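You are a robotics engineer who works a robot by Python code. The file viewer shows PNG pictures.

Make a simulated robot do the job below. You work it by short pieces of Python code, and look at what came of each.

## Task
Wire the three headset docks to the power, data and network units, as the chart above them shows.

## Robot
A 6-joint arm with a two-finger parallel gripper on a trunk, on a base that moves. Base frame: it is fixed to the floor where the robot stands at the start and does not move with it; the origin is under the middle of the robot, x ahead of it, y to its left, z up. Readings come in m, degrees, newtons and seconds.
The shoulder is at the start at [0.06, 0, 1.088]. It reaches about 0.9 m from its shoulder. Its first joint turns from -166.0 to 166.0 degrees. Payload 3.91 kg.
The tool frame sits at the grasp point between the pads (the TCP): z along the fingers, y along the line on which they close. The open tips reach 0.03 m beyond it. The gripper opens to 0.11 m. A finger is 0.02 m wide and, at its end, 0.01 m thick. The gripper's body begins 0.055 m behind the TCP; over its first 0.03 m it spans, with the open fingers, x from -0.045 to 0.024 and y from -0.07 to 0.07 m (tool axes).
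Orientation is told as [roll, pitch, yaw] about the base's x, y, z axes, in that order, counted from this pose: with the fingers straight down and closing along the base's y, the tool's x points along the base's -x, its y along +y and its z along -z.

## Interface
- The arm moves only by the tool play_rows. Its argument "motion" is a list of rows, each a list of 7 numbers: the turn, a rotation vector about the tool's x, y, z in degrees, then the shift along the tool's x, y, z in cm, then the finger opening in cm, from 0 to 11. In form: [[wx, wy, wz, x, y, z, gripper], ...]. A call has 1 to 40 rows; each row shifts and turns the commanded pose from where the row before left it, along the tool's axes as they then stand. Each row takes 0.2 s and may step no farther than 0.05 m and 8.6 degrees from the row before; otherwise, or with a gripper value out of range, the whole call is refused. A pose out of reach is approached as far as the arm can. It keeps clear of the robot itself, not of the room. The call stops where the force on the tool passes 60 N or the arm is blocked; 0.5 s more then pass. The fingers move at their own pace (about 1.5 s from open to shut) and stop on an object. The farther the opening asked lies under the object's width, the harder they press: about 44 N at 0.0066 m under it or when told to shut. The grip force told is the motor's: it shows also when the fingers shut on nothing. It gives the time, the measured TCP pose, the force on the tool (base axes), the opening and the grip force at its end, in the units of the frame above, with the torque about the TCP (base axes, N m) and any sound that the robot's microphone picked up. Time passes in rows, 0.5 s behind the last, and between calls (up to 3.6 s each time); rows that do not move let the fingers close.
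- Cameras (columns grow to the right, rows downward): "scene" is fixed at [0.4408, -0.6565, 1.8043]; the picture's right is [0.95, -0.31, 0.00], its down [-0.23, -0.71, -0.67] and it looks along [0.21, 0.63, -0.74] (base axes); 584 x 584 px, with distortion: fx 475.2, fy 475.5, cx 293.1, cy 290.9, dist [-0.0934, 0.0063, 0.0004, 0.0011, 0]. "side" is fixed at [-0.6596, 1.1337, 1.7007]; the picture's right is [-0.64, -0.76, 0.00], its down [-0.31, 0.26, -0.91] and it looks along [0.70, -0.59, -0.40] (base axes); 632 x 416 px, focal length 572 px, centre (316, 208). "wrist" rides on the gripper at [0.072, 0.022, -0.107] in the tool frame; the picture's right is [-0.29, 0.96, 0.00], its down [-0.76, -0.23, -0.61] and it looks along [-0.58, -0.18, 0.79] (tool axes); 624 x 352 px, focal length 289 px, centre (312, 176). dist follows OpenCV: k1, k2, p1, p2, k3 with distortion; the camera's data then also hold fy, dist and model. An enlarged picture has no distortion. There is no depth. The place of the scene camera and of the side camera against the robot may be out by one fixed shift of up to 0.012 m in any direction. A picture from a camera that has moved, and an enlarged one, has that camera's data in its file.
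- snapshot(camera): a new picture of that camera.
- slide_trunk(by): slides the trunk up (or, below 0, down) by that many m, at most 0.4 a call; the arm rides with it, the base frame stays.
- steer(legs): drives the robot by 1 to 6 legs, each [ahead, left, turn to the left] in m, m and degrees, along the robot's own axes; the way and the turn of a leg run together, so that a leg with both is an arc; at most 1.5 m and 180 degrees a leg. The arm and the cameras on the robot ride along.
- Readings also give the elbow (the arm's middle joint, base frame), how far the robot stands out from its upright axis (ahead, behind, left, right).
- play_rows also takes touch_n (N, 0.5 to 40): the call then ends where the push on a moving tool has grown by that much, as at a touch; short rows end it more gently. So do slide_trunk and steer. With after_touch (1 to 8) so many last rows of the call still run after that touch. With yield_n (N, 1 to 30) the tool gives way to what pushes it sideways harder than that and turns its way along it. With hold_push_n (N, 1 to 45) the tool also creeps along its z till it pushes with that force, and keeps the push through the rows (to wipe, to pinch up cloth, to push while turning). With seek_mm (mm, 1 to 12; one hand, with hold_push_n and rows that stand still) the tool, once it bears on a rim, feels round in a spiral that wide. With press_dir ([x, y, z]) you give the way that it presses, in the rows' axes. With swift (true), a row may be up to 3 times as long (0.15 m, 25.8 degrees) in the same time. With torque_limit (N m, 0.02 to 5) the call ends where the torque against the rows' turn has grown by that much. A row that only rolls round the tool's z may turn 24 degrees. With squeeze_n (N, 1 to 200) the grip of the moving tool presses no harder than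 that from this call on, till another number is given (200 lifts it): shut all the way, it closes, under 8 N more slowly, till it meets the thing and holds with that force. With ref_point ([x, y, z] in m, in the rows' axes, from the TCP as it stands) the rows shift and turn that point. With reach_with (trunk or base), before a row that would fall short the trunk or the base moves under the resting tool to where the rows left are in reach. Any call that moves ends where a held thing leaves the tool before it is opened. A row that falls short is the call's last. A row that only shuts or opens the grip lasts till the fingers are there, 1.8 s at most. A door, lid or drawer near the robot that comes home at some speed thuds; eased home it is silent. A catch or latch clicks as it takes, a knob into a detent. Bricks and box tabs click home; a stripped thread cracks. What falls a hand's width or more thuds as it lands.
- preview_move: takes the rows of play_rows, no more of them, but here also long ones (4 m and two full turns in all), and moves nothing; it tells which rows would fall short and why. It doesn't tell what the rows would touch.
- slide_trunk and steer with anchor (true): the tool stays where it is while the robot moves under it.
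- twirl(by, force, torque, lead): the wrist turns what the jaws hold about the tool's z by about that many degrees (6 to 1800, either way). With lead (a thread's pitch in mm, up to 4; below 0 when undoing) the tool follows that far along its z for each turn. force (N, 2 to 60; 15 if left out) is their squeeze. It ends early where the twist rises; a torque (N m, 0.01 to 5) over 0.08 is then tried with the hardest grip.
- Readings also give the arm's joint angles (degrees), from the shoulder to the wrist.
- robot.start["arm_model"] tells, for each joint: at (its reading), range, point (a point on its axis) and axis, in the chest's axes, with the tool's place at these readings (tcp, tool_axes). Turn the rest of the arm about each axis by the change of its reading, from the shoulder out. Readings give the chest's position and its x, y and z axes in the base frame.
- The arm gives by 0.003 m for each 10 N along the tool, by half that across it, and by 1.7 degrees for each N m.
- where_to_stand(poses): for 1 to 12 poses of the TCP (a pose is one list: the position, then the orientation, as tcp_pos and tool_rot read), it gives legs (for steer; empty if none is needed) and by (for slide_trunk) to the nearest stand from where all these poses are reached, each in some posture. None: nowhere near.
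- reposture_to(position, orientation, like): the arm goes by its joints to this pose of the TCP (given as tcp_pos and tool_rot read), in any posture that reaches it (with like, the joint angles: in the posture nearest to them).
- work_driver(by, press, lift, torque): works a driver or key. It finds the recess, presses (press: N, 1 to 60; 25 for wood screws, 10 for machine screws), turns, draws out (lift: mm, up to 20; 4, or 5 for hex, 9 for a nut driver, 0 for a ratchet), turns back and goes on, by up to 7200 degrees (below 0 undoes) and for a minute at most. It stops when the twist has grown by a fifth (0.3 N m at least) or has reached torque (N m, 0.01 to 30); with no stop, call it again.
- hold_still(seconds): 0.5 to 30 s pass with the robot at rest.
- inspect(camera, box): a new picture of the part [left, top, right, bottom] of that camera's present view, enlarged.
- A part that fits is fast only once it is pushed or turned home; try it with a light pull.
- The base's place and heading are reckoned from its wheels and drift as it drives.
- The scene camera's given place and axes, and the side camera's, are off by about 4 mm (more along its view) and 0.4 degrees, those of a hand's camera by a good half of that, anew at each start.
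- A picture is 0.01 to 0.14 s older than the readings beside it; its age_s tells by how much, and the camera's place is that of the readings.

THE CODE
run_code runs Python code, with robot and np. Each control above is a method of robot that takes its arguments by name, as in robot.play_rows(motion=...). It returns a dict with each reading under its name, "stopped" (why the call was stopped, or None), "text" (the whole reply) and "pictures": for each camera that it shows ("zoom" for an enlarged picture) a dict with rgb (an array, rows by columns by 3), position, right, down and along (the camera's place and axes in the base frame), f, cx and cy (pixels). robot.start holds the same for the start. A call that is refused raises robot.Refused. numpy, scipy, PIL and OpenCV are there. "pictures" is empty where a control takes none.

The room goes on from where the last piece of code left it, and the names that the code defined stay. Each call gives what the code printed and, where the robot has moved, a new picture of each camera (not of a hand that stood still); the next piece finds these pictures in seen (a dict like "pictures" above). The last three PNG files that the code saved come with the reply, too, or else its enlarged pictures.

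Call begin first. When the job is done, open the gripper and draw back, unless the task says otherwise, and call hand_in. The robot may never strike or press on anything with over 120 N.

Request:
begin()

```text
The code runs in /workdir/runs/start0.
time: 0.0
tcp_pos: [0.2785, -0.2028, 1.2644]
tool_rot: [-0.1, 0.0, 0.1]
force: [-0.1, -0.8, 0.0]
moment: [0.04, 0.0, 0.04]
gripper_width: 0.1102
grip_force: 0.0
joint angles: [43.3, -1.4, 0.0, 83.1, 0.0, 98.3, -43.3]
elbow: [0.0339, 0.0275, 1.4497]
trunk travel left (down, up): [-0.528, 0.062]
robot x, y, heading: [-0.0011, 0.0004, 0.2]
stands out: [0.331, 0.296, 0.296, 0.296]
chest position: [0.0, 0.0, 1.0881]
chest axes: [[1.0, 0.0, 0.0], [0.0, 1.0, -0.0002], [0.0, 0.0002, 1.0]]
at 0 s; pictures: scene, wrist, side
```

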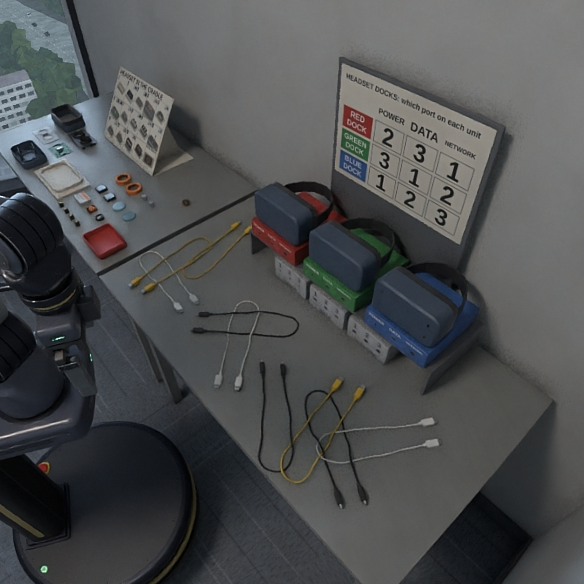

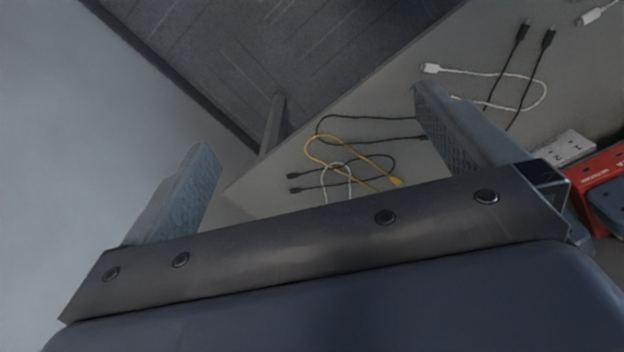

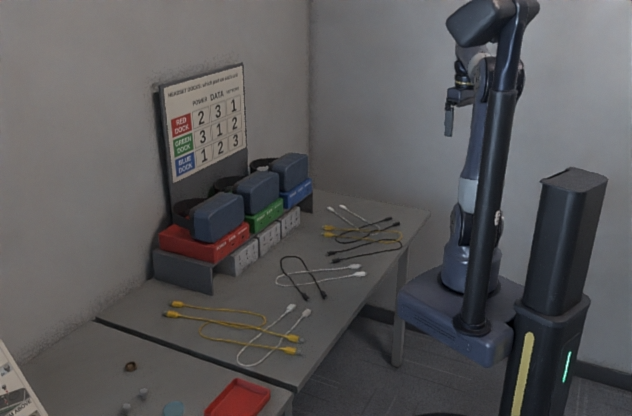

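```python
print(robot.start.keys())
print(robot.start['arm_model'])
from PIL import Image
def sv(r,name):
    p=r['pictures']['zoom'] if 'pictures' in r else r
    Image.fromarray(p['rgb']).save(name); print(p['rgb'].shape, {k:v for k,v in p.items() if k!='rgb'})
    return p
z1=sv(robot.inspect(camera='scene',box=[325,50,515,240]),'a.png')
z2=sv(robot.inspect(camera='scene',box=[240,200,430,390]),'b.png')
z3=sv(robot.inspect(camera='side',box=[190,180,330,290]),'c.png')
```

```text
dict_keys(['stopped', 'text', 'time', 'tcp_pos', 'tool_rot', 'force', 'moment', 'gripper_width', 'grip_force', 'joint angles', 'elbow', 'trunk travel left (down, up)', 'robot x, y, heading', 'stands out', 'chest position', 'chest axes', 'pictures', 'arm_model'])
{'at': [43.29, -1.39, 0.0, 83.11, -0.01, 98.27, -43.3], 'range': [[-164.0, 164.0], [-84.0, 118.0], [0.0, 0.0], [2.0, 152.0], [-164.0, 164.0], [-115.0, 115.0], [-172.0, 172.0]], 'point': [[0.06, -0.0002, -0.1655], [0.06, -0.0002, 0.0002], [0.0581, 0.0016, 0.1093], [0.0317, 0.0263, 0.3633], [0.1123, -0.0496, 0.3491], [0.2769, -0.2046, 0.382], [0.2769, -0.2046, 0.312]], 'axis': [[0.0, 0.0002, -1.0], [0.6856, 0.7279, 0.0001], [0.0, 0.0, 0.0], [0.6856, 0.7279, 0.0001], [0.7204, -0.6785, 0.1439], [0.6856, 0.7279, 0.0], [0.0, 0.0, -1.0]], 'slides': [False, False, False, False, False, False, False], 'tcp': [0.2769, -0.2046, 0.177], 'tool_axes': [[-1.0, -0.0003, 0.0], [-0.0003, 1.0, 0.0], [0.0, 0.0, -1.0]]}
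(584, 584, 3) {'position': array([ 0.4408, -0.6565,  1.8043]), 'right': array([ 0.9501, -0.312 ,  0.    ]), 'down': array([-0.2323, -0.7075, -0.6674]), 'along': array([ 0.2082,  0.6341, -0.7447]), 'f': 1376.7, 'cx': -91.0, 'cy': 731.6, 'age_s': 0.099}
(584, 584, 3) {'position': array([ 0.4408, -0.6565,  1.8043]), 'right': array([ 0.9501, -0.312 ,  0.    ]), 'down': array([-0.2323, -0.7075, -0.6674]), 'along': array([ 0.2082,  0.6341, -0.7447]), 'f': 1445.3, 'cx': 162.7, 'cy': 279.2, 'age_s': 0.099}
(416, 632, 3) {'position': array([-0.6596,  1.1337,  1.7007]), 'right': array([-0.6444, -0.7647,  0.    ]), 'down': array([-0.3093,  0.2606, -0.9145]), 'along': array([ 0.6994, -0.5893, -0.4045]), 'f': 2161.2, 'cx': 527.8, 'cy': 105.9, 'age_s': 0.071}
at 0 s; pictures: a.png, b.png, c.png
```

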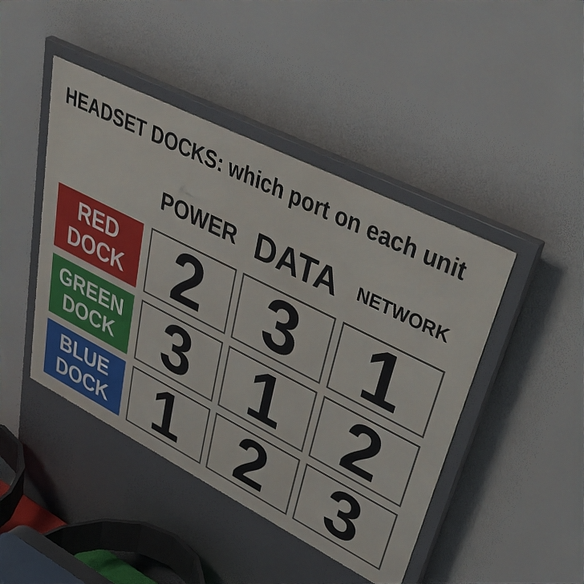

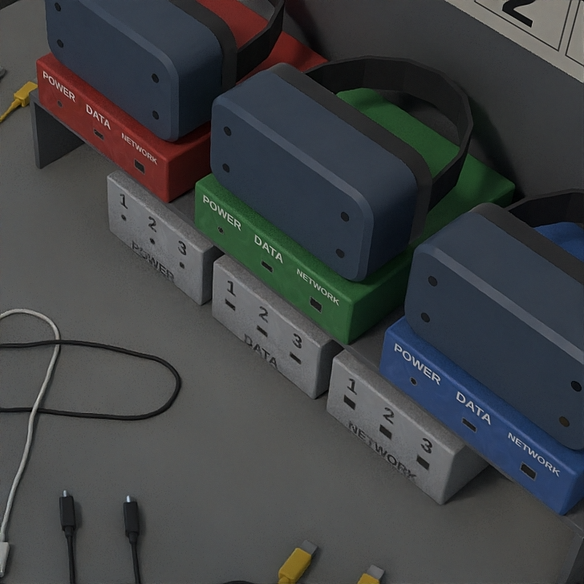

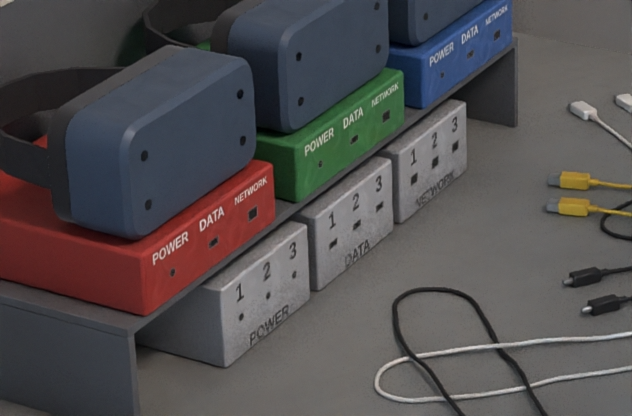

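```python
z1=sv(robot.inspect(camera='scene',box=[115,195,275,355]),'a.png')
z2=sv(robot.inspect(camera='scene',box=[170,270,320,420]),'b.png')
z3=sv(robot.inspect(camera='scene',box=[245,340,455,550]),'c.png')
```

```text
(584, 584, 3) {'position': array([ 0.4408, -0.6565,  1.8043]), 'right': array([ 0.9501, -0.312 ,  0.    ]), 'down': array([-0.2323, -0.7075, -0.6674]), 'along': array([ 0.2082,  0.6341, -0.7447]), 'f': 1697.9, 'cx': 648.6, 'cy': 350.3, 'age_s': 0.099}
(584, 584, 3) {'position': array([ 0.4408, -0.6565,  1.8043]), 'right': array([ 0.9501, -0.312 ,  0.    ]), 'down': array([-0.2323, -0.7075, -0.6674]), 'along': array([ 0.2082,  0.6341, -0.7447]), 'f': 1826.5, 'cx': 479.9, 'cy': 81.2, 'age_s': 0.099}
(584, 584, 3) {'position': array([ 0.4408, -0.6565,  1.8043]), 'right': array([ 0.9501, -0.312 ,  0.    ]), 'down': array([-0.2323, -0.7075, -0.6674]), 'along': array([ 0.2082,  0.6341, -0.7447]), 'f': 1259.7, 'cx': 134.8, 'cy': -130.3, 'age_s': 0.099}
at 0 s; pictures: a.png, b.png, c.png
```

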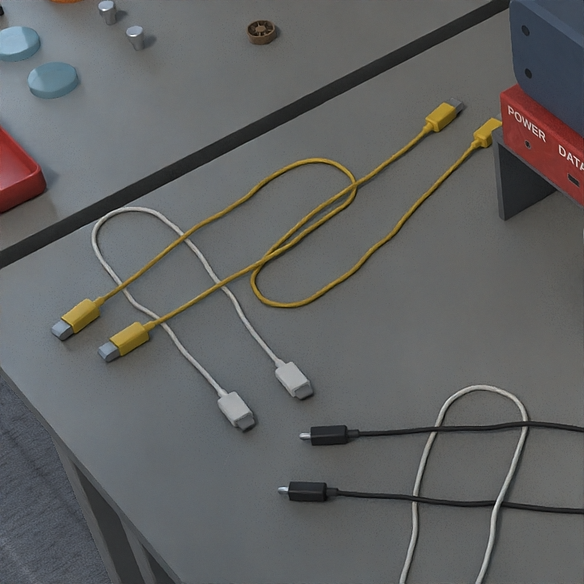

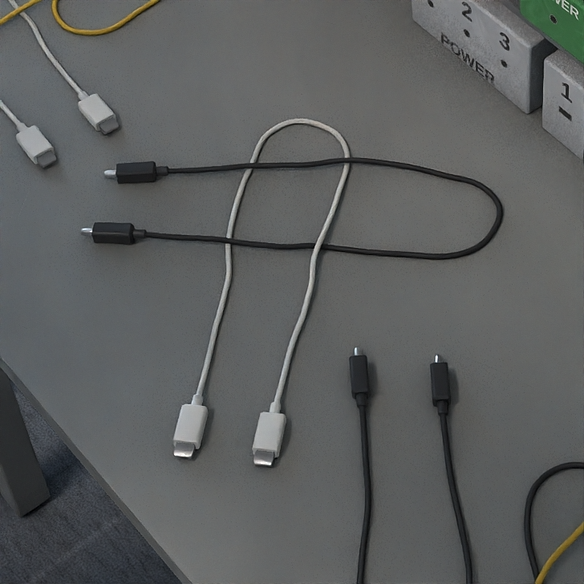

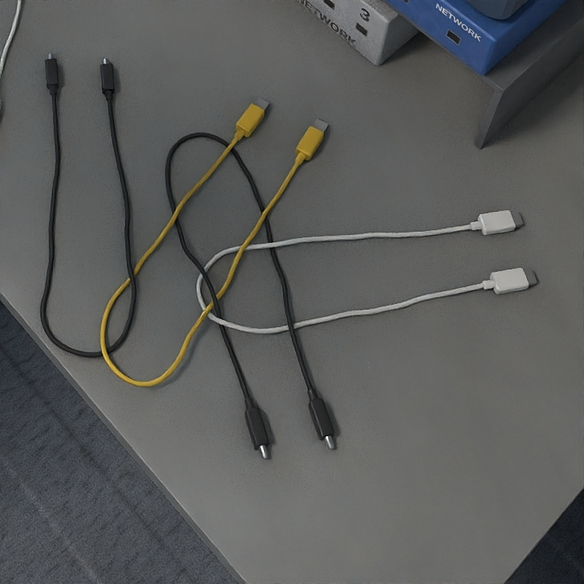

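```python
import cv2
np.set_printoptions(precision=4,suppress=True,linewidth=150)
def ray(p,u,v):
    if 'dist' in p and p['dist'] is not None:
        K=np.array([[p['f'],0,p['cx']],[0,p.get('fy',p['f']),p['cy']],[0,0,1]])
        x,y=cv2.undistortPoints(np.array([[[u,v]]],float),K,np.array(p['dist'],float))[0,0]
    else:
        x=(u-p['cx'])/p['f']; y=(v-p['cy'])/p['f']
    d=np.array(p['along'])+x*np.array(p['right'])+y*np.array(p['down'])
    return np.array(p['position'],float), d/np.linalg.norm(d)
def tri(obs):
    A=np.zeros((3,3));b=np.zeros(3);rs=[]
    for p,u,v in obs:
        o,d=ray(p,u,v);M=np.eye(3)-np.outer(d,d);A+=M;b+=M@o;rs.append((o,M))
    X=np.linalg.solve(A,b)
    return X,max(np.linalg.norm(M@(X-o)) for o,M in rs)
def onz(p,u,v,z):
    o,d=ray(p,u,v);return o+d*(z-o[2])/d[2]
def proj(p,X):
    X=np.array(X)-p['position']
    z=X@p['along']
    if 'dist' in p and p['dist'] is not None:
        K=np.array([[p['f'],0,p['cx']],[0,p.get('fy',p['f']),p['cy']],[0,0,1]])
        return cv2.projectPoints(np.array([[X@p['right'],X@p['down'],z]]),np.zeros(3),np.zeros(3),K,np.array(p['dist'],float))[0][0,0]
    return np.array([p['cx']+p['f']*(X@p['right'])/z,p['cy']+p['f']*(X@p['down'])/z])
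S=robot.inspect(camera='scene',box=[240,200,430,390])['pictures']['zoom']
D=robot.inspect(camera='side',box=[190,180,330,290])['pictures']['zoom']
ob={'RP':((58,103),(172,272)),'RD':((98,133),(214,242)),'RN':((138,165),(253,213)),
'GP':((222,224),(320,163)),'GD':((266,267),(354,139)),'GN':((316,304),(386,116)),
'BP':((414,381),(442,75)),'BD':((469,424),(470,55)),'BN':((528,471),(497,35)),
'P1':((123,217),(241,316)),'P2':((152,241),(268,296)),'P3':((181,264),(294,275)),
'D1':((229,307),(333,245)),'D2':((262,331),(357,225)),'D3':((295,357),(380,206)),
'N1':((349,400),(413,177)),'N2':((385,431),(435,161)),'N3':((422,463),(455,145)),
'Pcorner_bl':((108,233),(222,367)),'Ncorner_br':((444,503),(466,173))}
P0={}
for k,(a,b) in ob.items():
    X,e=tri([(S,*a),(D,*b)]);P0[k]=X;print(k,X,round(e,4))
print({k:v for k,v in robot.start['pictures']['wrist'].items() if k!='rgb'})
print({k:v for k,v in robot.start['pictures']['scene'].items() if k!='rgb'})
```

```text
RP [0.6751 0.3743 0.887 ] 0.003
RD [0.6988 0.3208 0.8869] 0.0022
RN [0.7216 0.2677 0.8872] 0.0024
GP [0.7672 0.1694 0.8884] 0.0003
GD [0.7892 0.1144 0.8855] 0.003
GN [0.8135 0.0613 0.8851] 0.0021
BP [ 0.8577 -0.0388  0.8844] 0.0022
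BD [ 0.8805 -0.0914  0.8842] 0.0019
BN [ 0.904  -0.1453  0.884 ] 0.0021
P1 [0.7127 0.2903 0.8005] 0.0031
P2 [0.7297 0.252  0.7991] 0.0028
P3 [0.7461 0.214  0.7998] 0.0025
D1 [0.7726 0.1525 0.7973] 0.0036
D2 [0.79   0.1142 0.7988] 0.0026
D3 [0.8067 0.0758 0.7997] 0.0024
N1 [0.8335 0.0162 0.8009] 0.0029
N2 [ 0.8501 -0.0233  0.7999] 0.0028
N3 [ 0.8671 -0.0622  0.7989] 0.0035
Pcorner_bl [0.705  0.3138 0.7612] 0.0063
Ncorner_br [ 0.8817 -0.084   0.7582] 0.0004
{'position': array([ 0.205 , -0.1829,  1.3719]), 'right': array([ 0.2891,  0.9573, -0.0014]), 'down': array([ 0.7597, -0.2286,  0.6086]), 'along': array([ 0.5824, -0.1771, -0.7934]), 'f': 289.4, 'cx': 312.0, 'cy': 176.0, 'age_s': 0.033}
{'position': array([ 0.4408, -0.6565,  1.8043]), 'right': array([ 0.9501, -0.312 ,  0.    ]), 'down': array([-0.2323, -0.7075, -0.6674]), 'along': array([ 0.2082,  0.6341, -0.7447]), 'f': 475.2, 'cx': 293.1, 'cy': 290.9, 'fy': 475.5, 'dist': array([-0.0934,  0.0063,  0.0004,  0.0011,  0.    ]), 'model': 'radial', 'age_s': 0.099}
at 0 s; pictures: 008_zoom.png, 009_zoom.png
```

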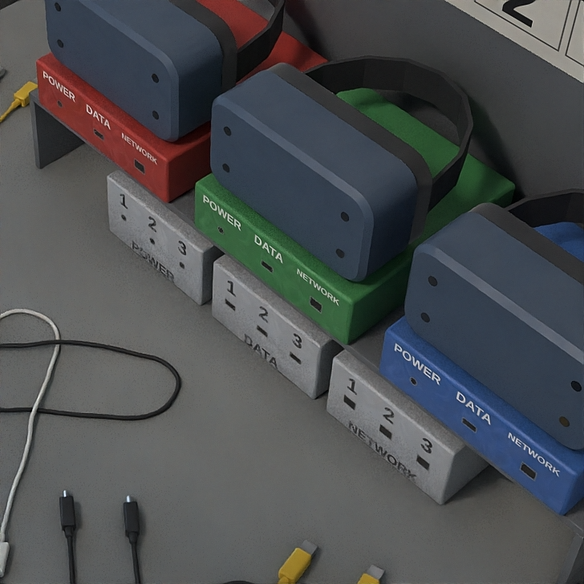

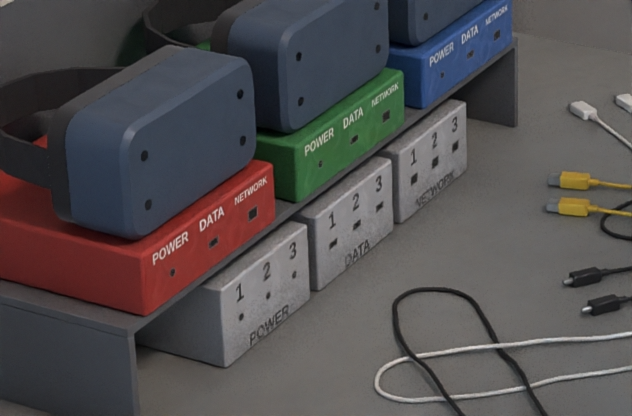

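```python
import time
from scipy.spatial.transform import Rotation as Rot
pts=np.array([P0[k] for k in P0 if 'corner' not in k])
c=pts[:,:2].mean(0);u,s,vt=np.linalg.svd(pts[:,:2]-c);tv=vt[0]*np.sign(vt[0][1]);YAW=np.degrees(np.arctan2(-tv[0],tv[1]));print(YAW)
def frame(yaw):
    a=np.radians(yaw);return np.array([np.cos(a),np.sin(a),0]),np.array([-np.sin(a),np.cos(a),0])
N,T=frame(YAW);Z=np.array([0,0,1.])
def ntz(X): return np.array([X@N,X@T,X[2]])
def W(n,t,z): return n*N+t*T+z*Z
for k in P0: print(k,ntz(P0[k]))
def projv(p,X):
    X=X-p['position'];z=X@p['along'];x=X@p['right']/z;y=X@p['down']/z
    if p.get('dist') is not None:
        k1,k2,p1,p2,k3=p['dist'];r2=x*x+y*y;g=1+k1*r2+k2*r2*r2+k3*r2**3
        x,y=x*g+2*p1*x*y+p2*(r2+2*x*x),y*g+p1*(r2+2*y*y)+2*p2*x*y
    return p['cx']+p['f']*x,p['cy']+p.get('fy',p['f'])*y,z
def ortho(ps,n0,n1,t0,t1,z,res=0.001,grid=0.05,gain=1.3):
    nn=np.arange(n1,n0,-res);tt=np.arange(t1,t0,-res)
    X=nn[:,None,None]*N+tt[None,:,None]*T+z*Z
    out=np.zeros(X.shape,np.uint8)
    for p in ps:
        u,v,d=projv(p,X);h,w=p['rgb'].shape[:2]
        m=(u>=0)&(u<w-1)&(v>=0)&(v<h-1)&(d>0)
        im=cv2.remap(np.ascontiguousarray(p['rgb']),u.astype(np.float32),v.astype(np.float32),cv2.INTER_CUBIC)
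        out[m]=im[m]
    out=np.clip(out*gain,0,255).astype(np.uint8)
    if grid:
        for n in np.arange(np.ceil(n0/grid)*grid,n1,grid):
            r=int(round((n1-n)/res));cv2.line(out,(0,r),(8,r),(0,255,255),1);cv2.putText(out,'%.2f'%n,(10,r+4),0,0.35,(0,255,255),1)
            for t in np.arange(np.ceil(t0/grid)*grid,t1,grid):
                cc=int(round((t1-t)/res));cv2.circle(out,(cc,r),1,(0,255,255),-1)
        for t in np.arange(np.ceil(t0/grid)*grid,t1,grid):
            cc=int(round((t1-t)/res));cv2.putText(out,'%.2f'%t,(cc-14,10),0,0.35,(0,255,255),1)
    return out
def scene_tiles():
    return [robot.snapshot(camera='scene')['pictures']['scene']]+[robot.inspect(camera='scene',box=b)['pictures']['zoom'] for b in ([90,180,290,380],[170,250,370,450],[240,330,460,550])]
tl=scene_tiles()
Image.fromarray(ortho(tl,0.25,1.0,-0.85,0.55,0.762)).save('a.png')
```

```text
23.760023218187992
RP [0.7687 0.0706 0.887 ]
RD [0.7689 0.012  0.8869]
RN [ 0.7683 -0.0457  0.8872]
GP [ 0.7704 -0.154   0.8884]
GD [ 0.7684 -0.2133  0.8855]
GN [ 0.7692 -0.2717  0.8851]
BP [ 0.7693 -0.3811  0.8844]
BD [ 0.7691 -0.4384  0.8842]
BN [ 0.7688 -0.4972  0.884 ]
P1 [ 0.7692 -0.0214  0.8005]
P2 [ 0.7694 -0.0634  0.7991]
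P3 [ 0.7691 -0.1047  0.7998]
D1 [ 0.7686 -0.1717  0.7973]
D2 [ 0.769  -0.2138  0.7988]
D3 [ 0.7689 -0.2556  0.7997]
N1 [ 0.7694 -0.321   0.8009]
N2 [ 0.7687 -0.3638  0.7999]
N3 [ 0.7686 -0.4063  0.7989]
Pcorner_bl [0.7717 0.0031 0.7612]
Ncorner_br [ 0.7731 -0.4322  0.7582]
at 0 s; pictures: a.png
```

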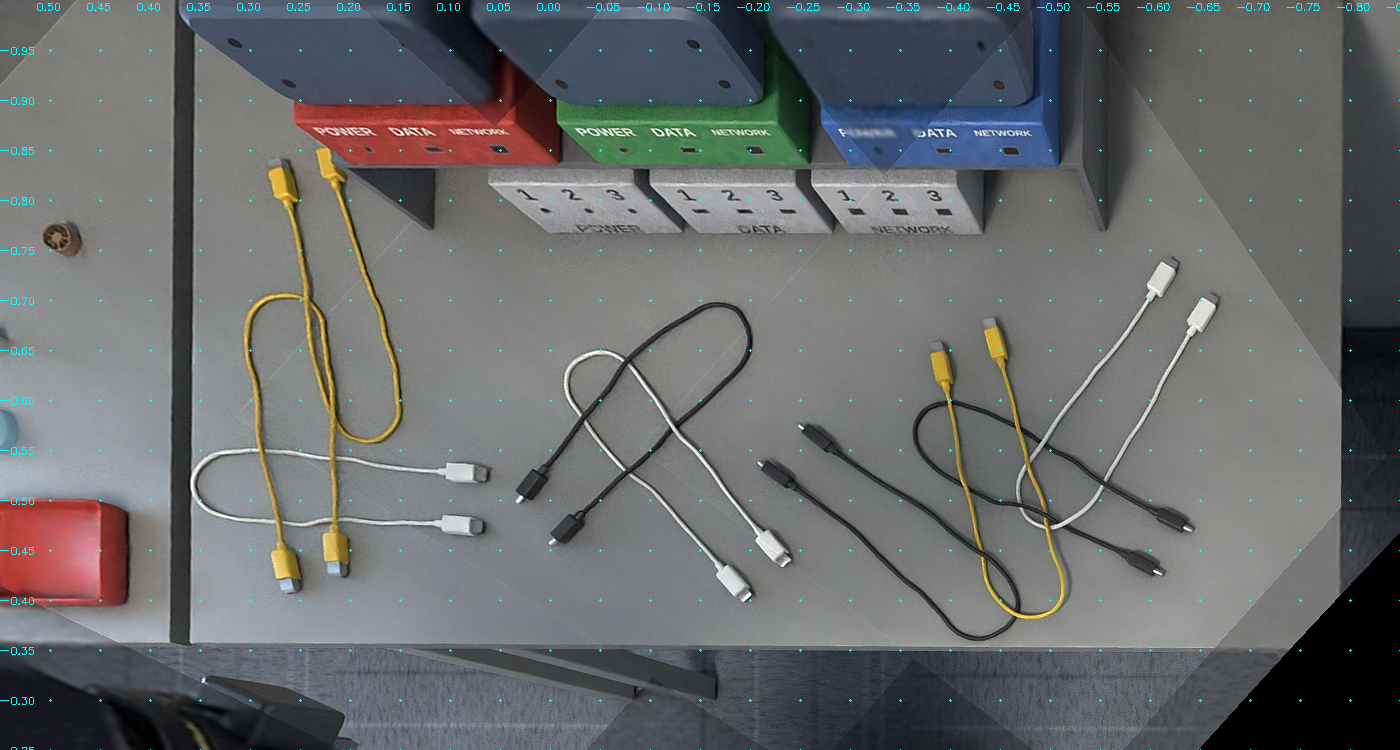

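```python
z1=sv(robot.inspect(camera='side',box=[400,20,560,150]),'a.png')
z2=sv(robot.inspect(camera='scene',box=[0,230,190,420]),'b.png')
z3=sv(robot.inspect(camera='wrist',box=[380,0,624,140]),'c.png')
```

```text
(416, 632, 3) {'position': array([-0.6596,  1.1337,  1.7007]), 'right': array([-0.6444, -0.7647,  0.    ]), 'down': array([-0.3093,  0.2606, -0.9145]), 'along': array([ 0.6994, -0.5893, -0.4045]), 'f': 1828.7, 'cx': -208.8, 'cy': 601.6, 'age_s': 0.071}
(584, 584, 3) {'position': array([ 0.4408, -0.6565,  1.8043]), 'right': array([ 0.9501, -0.312 ,  0.    ]), 'down': array([-0.2323, -0.7075, -0.6674]), 'along': array([ 0.2082,  0.6341, -0.7447]), 'f': 1360.6, 'cx': 880.8, 'cy': 189.4, 'age_s': 0.099}
(352, 624, 3) {'position': array([ 0.205 , -0.1829,  1.3719]), 'right': array([ 0.2891,  0.9573, -0.0014]), 'down': array([ 0.7597, -0.2286,  0.6086]), 'along': array([ 0.5824, -0.1771, -0.7934]), 'f': 727.7, 'cx': -160.5, 'cy': 442.5, 'age_s': 0.033}
at 0 s; pictures: a.png, b.png, c.png
```

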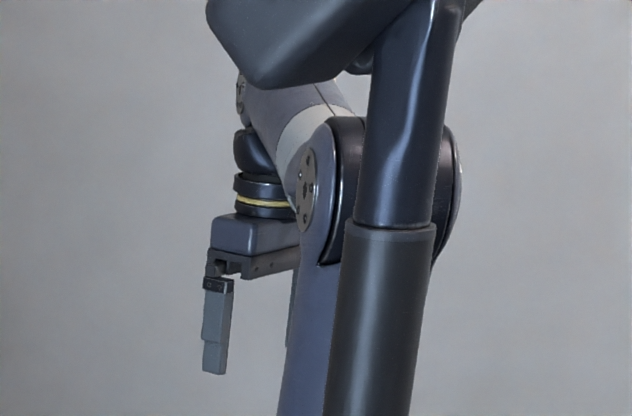

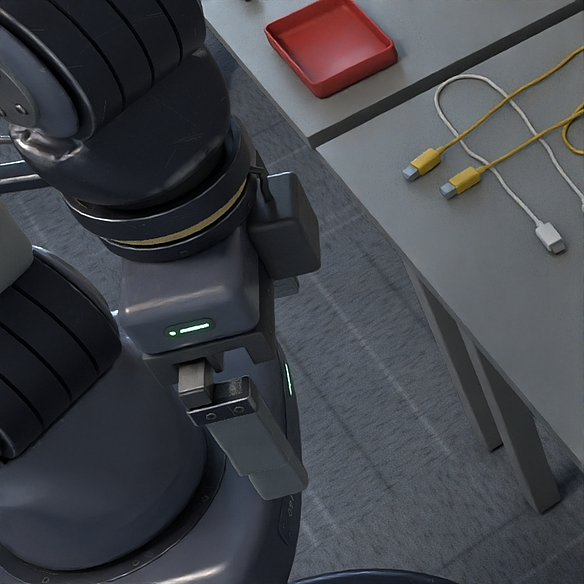

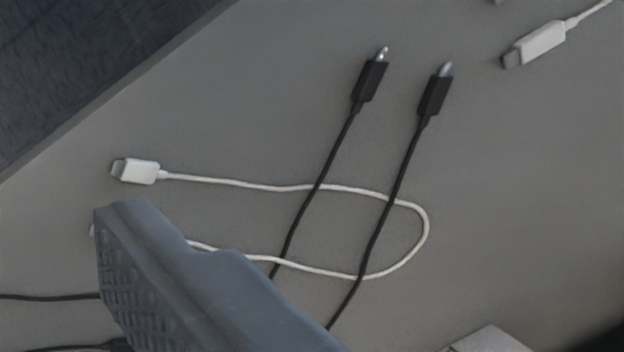

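```python
from scipy.optimize import least_squares
AM=robot.start['arm_model']
R0=np.diag([-1.,1,-1])
def rpy2R(r): return Rot.from_euler('xyz',r,degrees=True).as_matrix()@R0
def R2rpy(R): return Rot.from_matrix(R@R0).as_euler('xyz',degrees=True)
_at=np.array(AM['at']);_pt=np.array(AM['point']);_ax=np.array(AM['axis']);_rg=np.array(AM['range'])
IDX=[0,1,3,4,5,6]
def fk(q):
    R=np.eye(3);p=np.zeros(3)
    for i in IDX:
        a=_ax[i]/np.linalg.norm(_ax[i]);Ri=Rot.from_rotvec(a*np.radians(q[i]-_at[i])).as_matrix()
        p=p+R@(_pt[i]-Ri@_pt[i]);R=R@Ri
    return R@np.array(AM['tcp'])+p,R@np.array(AM['tool_axes']).T
def ik(p,R,chest,Rc,q0):
    pc=Rc.T@(p-chest);Rr=Rc.T@R
    def f(x):
        q=np.insert(x,2,0);a,b=fk(q)
        return np.r_[(a-pc)*100,Rot.from_matrix(b@Rr.T).as_rotvec()*30]
    lo=_rg[IDX,0];hi=_rg[IDX,1]
    s=least_squares(f,np.clip(np.array(q0,float)[IDX],lo+.1,hi-.1),bounds=(lo,hi),max_nfev=60)
    return np.insert(s.x,2,0),np.linalg.norm(s.fun)
def Rg(psi,th):
    a=np.radians(psi+YAW);t=np.radians(th);h=np.array([np.cos(a),np.sin(a),0]);l=np.array([-np.sin(a),np.cos(a),0])
    return np.column_stack([-np.cos(t)*h-np.sin(t)*Z,l,np.sin(t)*h-np.cos(t)*Z])
plugs={'K1':(0.515,0.018,143),'K1b':(0.47,-0.017,143),'K2':(0.565,-0.265,55),'K2b':(0.527,-0.225,55),'K3':(0.48,-0.62,-118),'K3b':(.44,-.59,-118),'W1':(0.528,0.088,-92),'W2':(0.42,-0.183,-140),'W3':(0.722,-0.612,-30),'W3b':(.686,-.652,-30),'Y1':(0.435,0.263,-175),'Y2':(0.82,0.268,10),'Y2b':(.83,.22,10),'Y3':(0.635,-0.392,12)}
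Rc=Rot.from_euler('z',YAW,degrees=True).as_matrix()
for ch in [W(0.09,-0.12,0.94)]:
    for k,(n,t,ps) in plugs.items():
        R=Rg(ps,30);p=W(n,t,0.767)-0.03*R[:,2]
        a=np.degrees(np.arctan2(t+0.12,n-0.15));rel=(ps-a+180)%360-180
        q,e=ik(p,R,ch,Rc,[-a,40,0,90,0,50,-rel]);print(k,q.round(0),round(e,2))
    for k in ['RP','RN','GP','GD','BN','P1','P3','D1','N3']:
        R=Rg(0,30);p=P0[k]-0.012*N-0.03*R[:,2]
        q,e=ik(p,R,ch,Rc,[0,40,0,90,0,50,0]);print(k,q.round(0),round(e,2))
```

```text
K1 [  -8.   45.    0.   87.   22.   71. -146.] 0.0
K1b [  -4.   40.    0.   98.   21.   67. -151.] 0.0
K2 [  35.   41.    0.   96.   40.   51. -118.] 0.0
K2b [  33.   35.    0.  107.   44.   46. -121.] 0.0
K3 [ 46.  55.   0.  66. -36.  54.  93.] 0.0
K3b [ 47.  49.   0.  79. -39.  49.  97.] 0.0
W1 [-40.  49.   0.  79. -23.  75. 143.] 0.0
W2 [ -2.  35.   0. 108. -20.  63. 155.] 0.0
W3 [ 43.  69.   0.  39.   9.  43. -18.] 0.0
W3b [ 47.  69.   0.  38.  12.  45. -24.] 0.0
Y1 [ -44.   57.    0.   64.   19.   84. -147.] 0.0
Y2 [-34.  74.   0.  27. -15.  51.  30.] 0.0
Y2b [-30.  71.   0.  35. -13.  47.  26.] 0.0
Y3 [ 39.  46.   0.  85.  41.  36. -82.] 0.0
RP [-21.  42.   0.  68. -15.  43.  30.] 0.0
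RN [-9. 37.  0. 76. -7. 38. 13.] 0.0
GP [ 4. 37.  0. 76.  3. 37. -6.] 0.0
GD [ 11.  38.   0.  75.   9.  38. -16.] 0.0
BN [ 38.  57.   0.  41.  21.  59. -45.] 0.0
P1 [-11.  45.   0.  79. -13.  27.  21.] 0.0
P3 [-2. 44.  0. 81. -2. 25.  4.] 0.0
D1 [  6.  45.   0.  81.   7.  25. -12.] 0.0
N3 [ 30.  54.   0.  62.  23.  40. -45.] 0.0
at 0 s; pictures: none, as the robot has not moved
```

```python
r=robot.steer(legs=[[0,0,23.7],[0.085,-0.12,0]]);print(r['text'])
```

```text
time: 2.9
tcp_pos: [0.463, -0.1524, 1.2645]
tool_rot: [0.0, 0.0, 24.0]
force: [0.6, -0.7, -0.2]
moment: [-0.06, 0.02, -0.03]
gripper_width: 0.1102
grip_force: 0.0
joint angles: [43.3, -1.4, 0.0, 83.1, 0.0, 98.3, -43.3]
elbow: [0.144, -0.0421, 1.4508]
trunk travel left (down, up): [-0.528, 0.062]
robot x, y, heading: [0.1267, -0.0755, 24.0]
stands out: [0.332, 0.296, 0.296, 0.296]
chest position: [0.1279, -0.0774, 1.0881]
chest axes: [[0.9146, 0.4043, -0.0001], [-0.4043, 0.9146, -0.0001], [0.0, 0.0001, 1.0]]
at 3 s; pictures: scene, wrist, side
```

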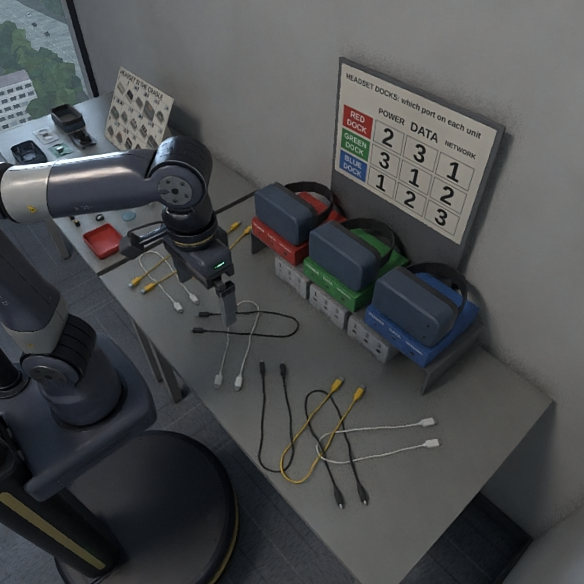

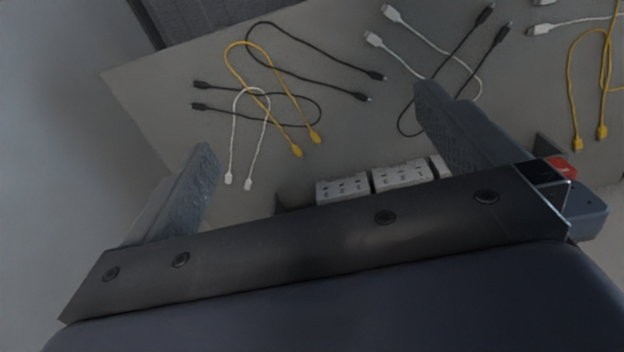

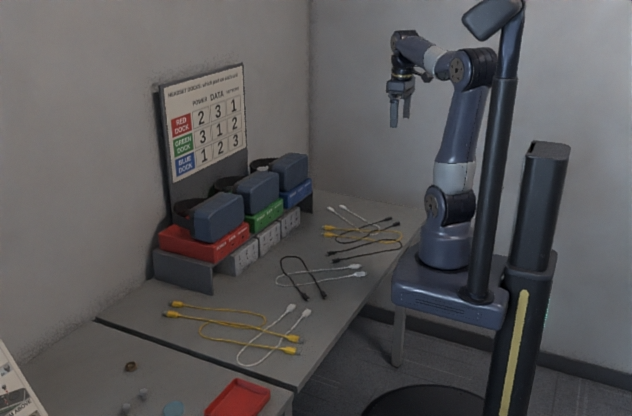

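```python
sc=seen['scene']
for uv in [(152,400),(125,360),(27,490)]: print(ntz(onz(sc,*uv,0.92)))
z1=sv(robot.inspect(camera='scene',box=[110,190,260,340]),'a.png')
z2=sv(robot.inspect(camera='side',box=[340,30,470,135]),'b.png')
```

```text
[ 0.2433 -0.2194  0.92  ]
[ 0.2496 -0.0916  0.92  ]
[-0.0415 -0.2278  0.92  ]
(584, 584, 3) {'position': array([ 0.4408, -0.6565,  1.8043]), 'right': array([ 0.9501, -0.312 ,  0.    ]), 'down': array([-0.2323, -0.7075, -0.6674]), 'along': array([ 0.2082,  0.6341, -0.7447]), 'f': 1804.6, 'cx': 709.7, 'cy': 392.7, 'age_s': 0.076}
(416, 632, 3) {'position': array([-0.6596,  1.1337,  1.7007]), 'right': array([-0.6444, -0.7647,  0.    ]), 'down': array([-0.3093,  0.2606, -0.9145]), 'along': array([ 0.6994, -0.5893, -0.4045]), 'f': 2264.1, 'cx': -36.6, 'cy': 705.2, 'age_s': 0.114}
at 3 s; pictures: a.png, b.png
```

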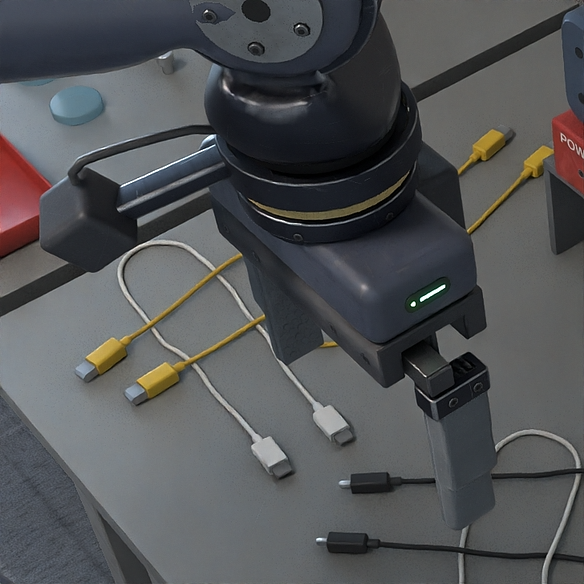

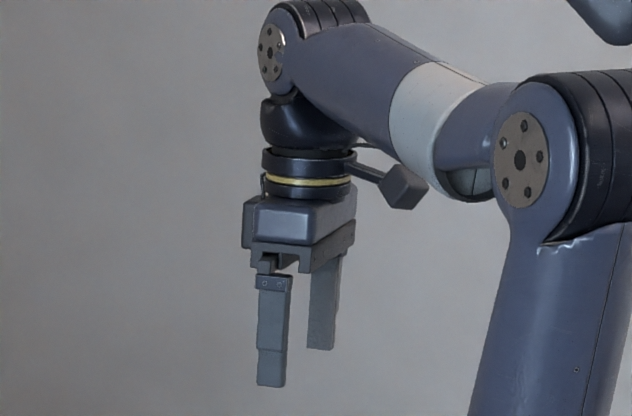

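```python
from scipy.spatial.transform import Slerp
ST={}
def upd(r):
    ST['r']=r;ST['p']=np.array(r['tcp_pos']);ST['R']=rpy2R(r['tool_rot']);ST['q']=np.array(r['joint angles']);ST['w']=r['gripper_width'];return r
def psith(R):
    y=R[:,1];psi=np.degrees(np.arctan2(-y[0],y[1]));h=np.array([np.cos(np.radians(psi)),np.sin(np.radians(psi)),0])
    return (psi-YAW+180)%360-180,np.degrees(np.arctan2(R[:,2]@h,-R[2,2])),np.degrees(np.arcsin(y[2]))
def rep(r=None,tag=''):
    r=r or ST['r'];R=rpy2R(r['tool_rot']);p=np.array(r['tcp_pos'])
    print(tag,'t',r['time'],'tcp',ntz(p),'psi,th,roll',np.round(psith(R),2),'F',ntz(np.array(r['force'])).round(1),'w',r['gripper_width'],r['grip_force'],'q',np.round(r['joint angles']).astype(int).tolist(),'stop',r['stopped'])
    ex=[l for l in r['text'].split('\n') if not l.split(':')[0] in ('time','tcp_pos','tool_rot','force','moment','gripper_width','grip_force','joint angles','elbow','trunk travel left (down, up)','robot x, y, heading','stands out','chest position','chest axes')]
    if ex: print('   ',ex)
def rows_from(poses,p,R,g):
    rows=[]
    for p2,R2 in poses:
        rows.append([*np.degrees(Rot.from_matrix(R.T@R2).as_rotvec()),*(100*R.T@(p2-p)),g]);p,R=p2,R2
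    return [[float(x) for x in r] for r in rows]
def lin(p,R,p2,R2,step=0.03,astep=7.5):
    a=np.degrees(Rot.from_matrix(R.T@R2).magnitude());k=int(max(1,np.ceil(np.linalg.norm(p2-p)/step),np.ceil(a/astep)))
    sl=Slerp([0,1],Rot.from_matrix([R,R2]))
    return [(p+(p2-p)*i/k,sl(i/k).as_matrix()) for i in range(1,k+1)]
def play(rows,**kw):
    for i in range(0,len(rows),40):
        r=upd(robot.play_rows(motion=rows[i:i+40],**kw))
        if r['stopped']: break
    return r
def goto(p2,R2=None,g=None,step=0.03,astep=7.5,**kw):
    if g is not None: ST['g']=g
    if R2 is None: R2=ST['R']
    return play(rows_from(lin(ST['p'],ST['R'],p2,R2,step,astep),ST['p'],ST['R'],ST['g']),**kw)
ST['g']=11
r=upd(robot.slide_trunk(by=-0.13));rep()
r=goto(W(0.62,-0.21,0.93),Rg(0,40));rep();print(r['text']);print(r.keys())
```

```text
t 5.1 tcp [ 0.3633 -0.3241  1.1352] psi,th,roll [0.24 0.   0.  ] F [-0.3 -0.4  0.6] w 0.1102 0.1 q [43, -1, 0, 83, 0, 98, -43] stop None
 t 8.0 tcp [ 0.6193 -0.2123  0.9285] psi,th,roll [-0.25 39.8  -0.23] F [ 0.6 -0.7  0. ] w 0.1102 0.0 q [15, 21, 0, 106, 32, 17, -42] stop None
    ["joints allow a turn about the tool's z of: [210.0, -130.0]"]
time: 8.0
tcp_pos: [0.6523, 0.0552, 0.9285]
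tool_rot: [-0.3, -39.8, 23.7]
force: [0.8, -0.4, 0.0]
moment: [-0.01, -0.02, 0.03]
gripper_width: 0.1102
grip_force: 0.0
joint angles: [14.7, 20.8, 0.0, 105.5, 31.9, 17.2, -42.0]
elbow: [0.2784, -0.0383, 1.3102]
joints allow a turn about the tool's z of: [210.0, -130.0]
trunk travel left (down, up): [-0.398, 0.192]
robot x, y, heading: [0.1267, -0.0755, 24.0]
stands out: [0.561, 0.296, 0.296, 0.296]
chest position: [0.1272, -0.0765, 0.9582]
chest axes: [[0.9146, 0.4043, -0.0005], [-0.4043, 0.9146, -0.0003], [0.0003, 0.0004, 1.0]]
dict_keys(['stopped', 'text', 'time', 'tcp_pos', 'tool_rot', 'force', 'moment', 'gripper_width', 'grip_force', 'joint angles', 'elbow', "joints allow a turn about the tool's z of", 'trunk travel left (down, up)', 'robot x, y, heading', 'stands out', 'chest position', 'chest axes', 'pictures'])
at 8 s; pictures: scene, wrist, side
```

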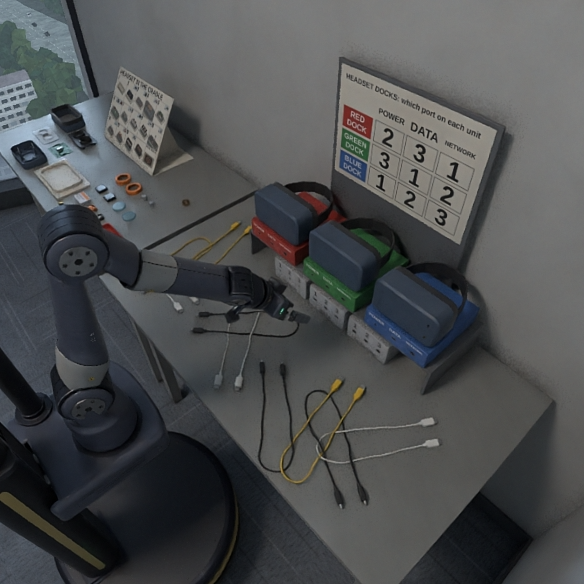

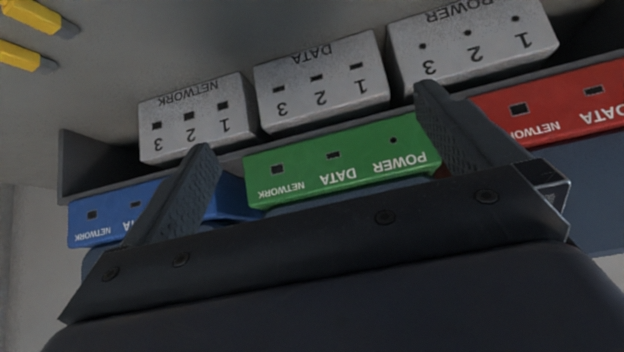

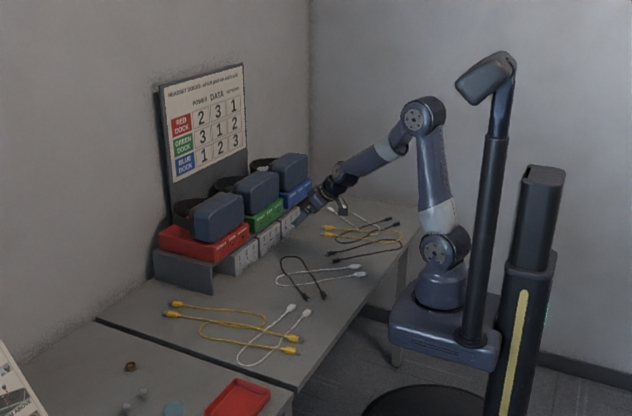

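```python
def wristcam():
    return robot.snapshot(camera='wrist')['pictures']['wrist']
def zoom_at(cam,base,X,mag=4):
    u,v=proj(base,X);h,w=base['rgb'].shape[:2];bw=w/mag;bh=h/mag
    l=np.clip(u-bw/2,0,w-bw);t=np.clip(v-bh/2,0,h-bh)
    return robot.inspect(camera=cam,box=[int(l),int(t),int(l+bw),int(t+bh)])['pictures']['zoom']
def rect(p,C,e1,e2,w,h,res):
    # picture of the plane through C; e1 to the right, e2 up
    a=(np.arange(int(round(w/res)))-(int(round(w/res))-1)/2)*res;b=-(np.arange(int(round(h/res)))-(int(round(h/res))-1)/2)*res
    X=C+a[None,:,None]*e1+b[:,None,None]*e2
    u,v,d=projv(p,X)
    return cv2.remap(np.ascontiguousarray(p['rgb']),(u-0.5).astype(np.float32),(v-0.5).astype(np.float32),cv2.INTER_LINEAR),X
def mosaic(ims,ncol):
    h=max(i.shape[0] for i in ims);w=max(i.shape[1] for i in ims);nr=-(-len(ims)//ncol)
    M=np.zeros((nr*(h+2),ncol*(w+2),3),np.uint8)
    for k,i in enumerate(ims): M[(k//ncol)*(h+2):(k//ncol)*(h+2)+i.shape[0],(k%ncol)*(w+2):(k%ncol)*(w+2)+i.shape[1]]=i
    return M
def save(im,name): Image.fromarray(im).save(name)
b=wristcam();ims=[]
keys=['P1','P2','P3','D1','D2','D3','N1','N2','N3','GP','GD','GN','RN','RD','BN']
for k in keys:
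    z=zoom_at('wrist',b,P0[k],6);im,X=rect(z,P0[k],-T,Z,0.036,0.03,0.00015);ims.append(np.clip(im*1.6,0,255).astype(np.uint8))
save(mosaic(ims,5),'a.png')
save(zoom_at('wrist',b,P0['D2'],4)['rgb'],'b.png')
save(zoom_at('wrist',b,W(0.67,-0.42,0.765),5)['rgb'],'c.png')
```

```text
at 8 s; pictures: a.png, b.png, c.png
```

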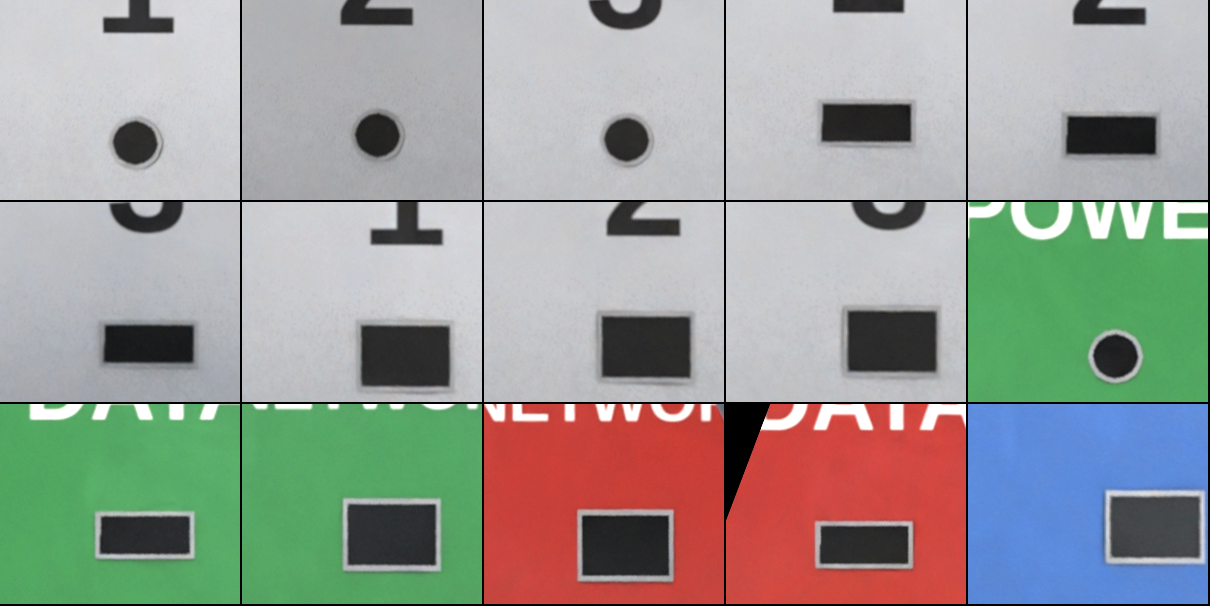

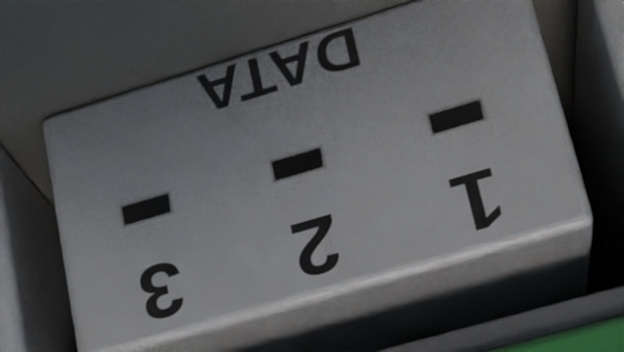

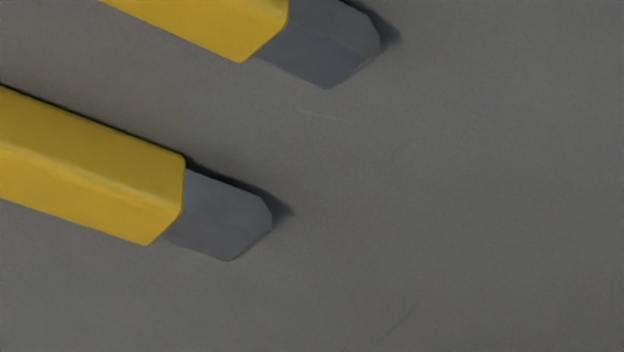

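```python
from scipy import ndimage as ndi
AREA={'P':34,'D':74,'N':124}
def kind(k): return k[1] if k[0] in 'RGB' else k[0]
def find_port(z,k,C,w=0.036,h=0.030,res=0.00015):
    im,X=rect(z,C,-T,Z,w,h,res);g=cv2.GaussianBlur(im.max(2).astype(np.float32),(0,0),1)
    bg=np.median(g);lo=np.percentile(g[g>0],1.5) if (g>0).any() else 0
    m=g<(bg+lo)/2;lab,n=ndi.label(m);best=None
    for i in range(1,n+1):
        mm=lab==i
        if mm[0].any() or mm[-1].any() or mm[:,0].any() or mm[:,-1].any(): continue
        a=mm.sum()*res*res*1e6;ys,xs=np.nonzero(mm);fill=mm.sum()/((np.ptp(ys)+1)*(np.ptp(xs)+1))
        if 0.75<a/AREA[kind(k)]<1.3 and fill>0.72:
            c=X[mm].mean(0);d=np.linalg.norm(c-C)
            if best is None or d<best[0]: best=(d,c,a)
    return best,im
PK=[k for k in P0 if 'corner' not in k]
PE={k:P0[k]+np.array([0,0,-0.005])-0.004*T for k in PK}
VIEWS=[]
def strip(p): return {k:v for k,v in p.items() if k!='rgb'}
def collect(maxd=0.33):
    upd(robot.hold_still(seconds=0.5))
    b=wristcam();o={}
    for k in PK:
        u,v=proj(b,PE[k]);d=np.linalg.norm(PE[k]-b['position'])
        if not(15<u<609 and 12<v<260 and d<maxd and (PE[k]-b['position'])@b['along']>0): continue
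        z=zoom_at('wrist',b,PE[k],6);f,im=find_port(z,k,PE[k])
        if f:
            x=f[1]-z['position'];o[k]=np.array([x@z['right'],x@z['down']])/(x@z['along'])
    VIEWS.append(dict(cam=strip(b),obs=o,p=ST['p'],R=ST['R'],q=ST['q'],r={k:v for k,v in ST['r'].items() if k!='pictures'}));print(len(VIEWS),list(o))
t0=time.time();collect();print(time.time()-t0)
for (n,t,z,ps,th) in [(0.69,-0.21,0.88,0,30),(0.69,-0.06,0.88,0,30),(0.68,0.02,0.95,0,30),(0.66,0.02,0.92,-25,35)]:
    goto(W(n,t,z),Rg(ps,th));rep();collect()
print(time.time()-t0)
```

```text
1 ['RN', 'GP', 'GD', 'GN', 'D1', 'D2', 'D3']
16.165632486343384
 t 10.2 tcp [ 0.6887 -0.2091  0.8814] psi,th,roll [-0.06 30.3   0.  ] F [-0.3 -0.1  0.1] w 0.1102 0.0 q [11, 36, 0, 88, 12, 27, -21] stop None
    ["joints allow a turn about the tool's z of: [190.0, -150.0]"]
2 ['RN', 'P1', 'P2', 'P3', 'D1', 'D2', 'D3', 'N2', 'N3']
 t 12.2 tcp [ 0.691  -0.0595  0.8821] psi,th,roll [ 0.29 29.8   0.26] F [-0.   0.2  0.3] w 0.1102 0.0 q [-8, 35, 0, 89, -8, 26, 14] stop None
    ["joints allow a turn about the tool's z of: [160.0, -180.0]"]
3 ['P1', 'P2', 'P3', 'D2', 'D3']
 t 14.4 tcp [0.6802 0.0195 0.9505] psi,th,roll [-0.36 30.1  -0.17] F [0.2 0.1 0.2] w 0.1102 0.0 q [-18, 30, 0, 83, -15, 39, 28] stop None
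    ["joints allow a turn about the tool's z of: [140.0, -200.0]"]
4 ['RP', 'RD', 'RN', 'GP', 'P1', 'P2']
 t 16.1 tcp [0.66   0.0216 0.919 ] psi,th,roll [-25.13  35.2   -0.25] F [0.5 0.1 0.1] w 0.1102 0.1 q [-25, 33, 0, 87, -40, 44, 76] stop None
    ["joints allow a turn about the tool's z of: [90.0, -240.0]"]
5 ['RD', 'RN', 'P1', 'P2']
97.3252477645874
at 17 s; pictures: scene, wrist, side, 096_zoom.png, 097_zoom.png, 098_zoom.png
```

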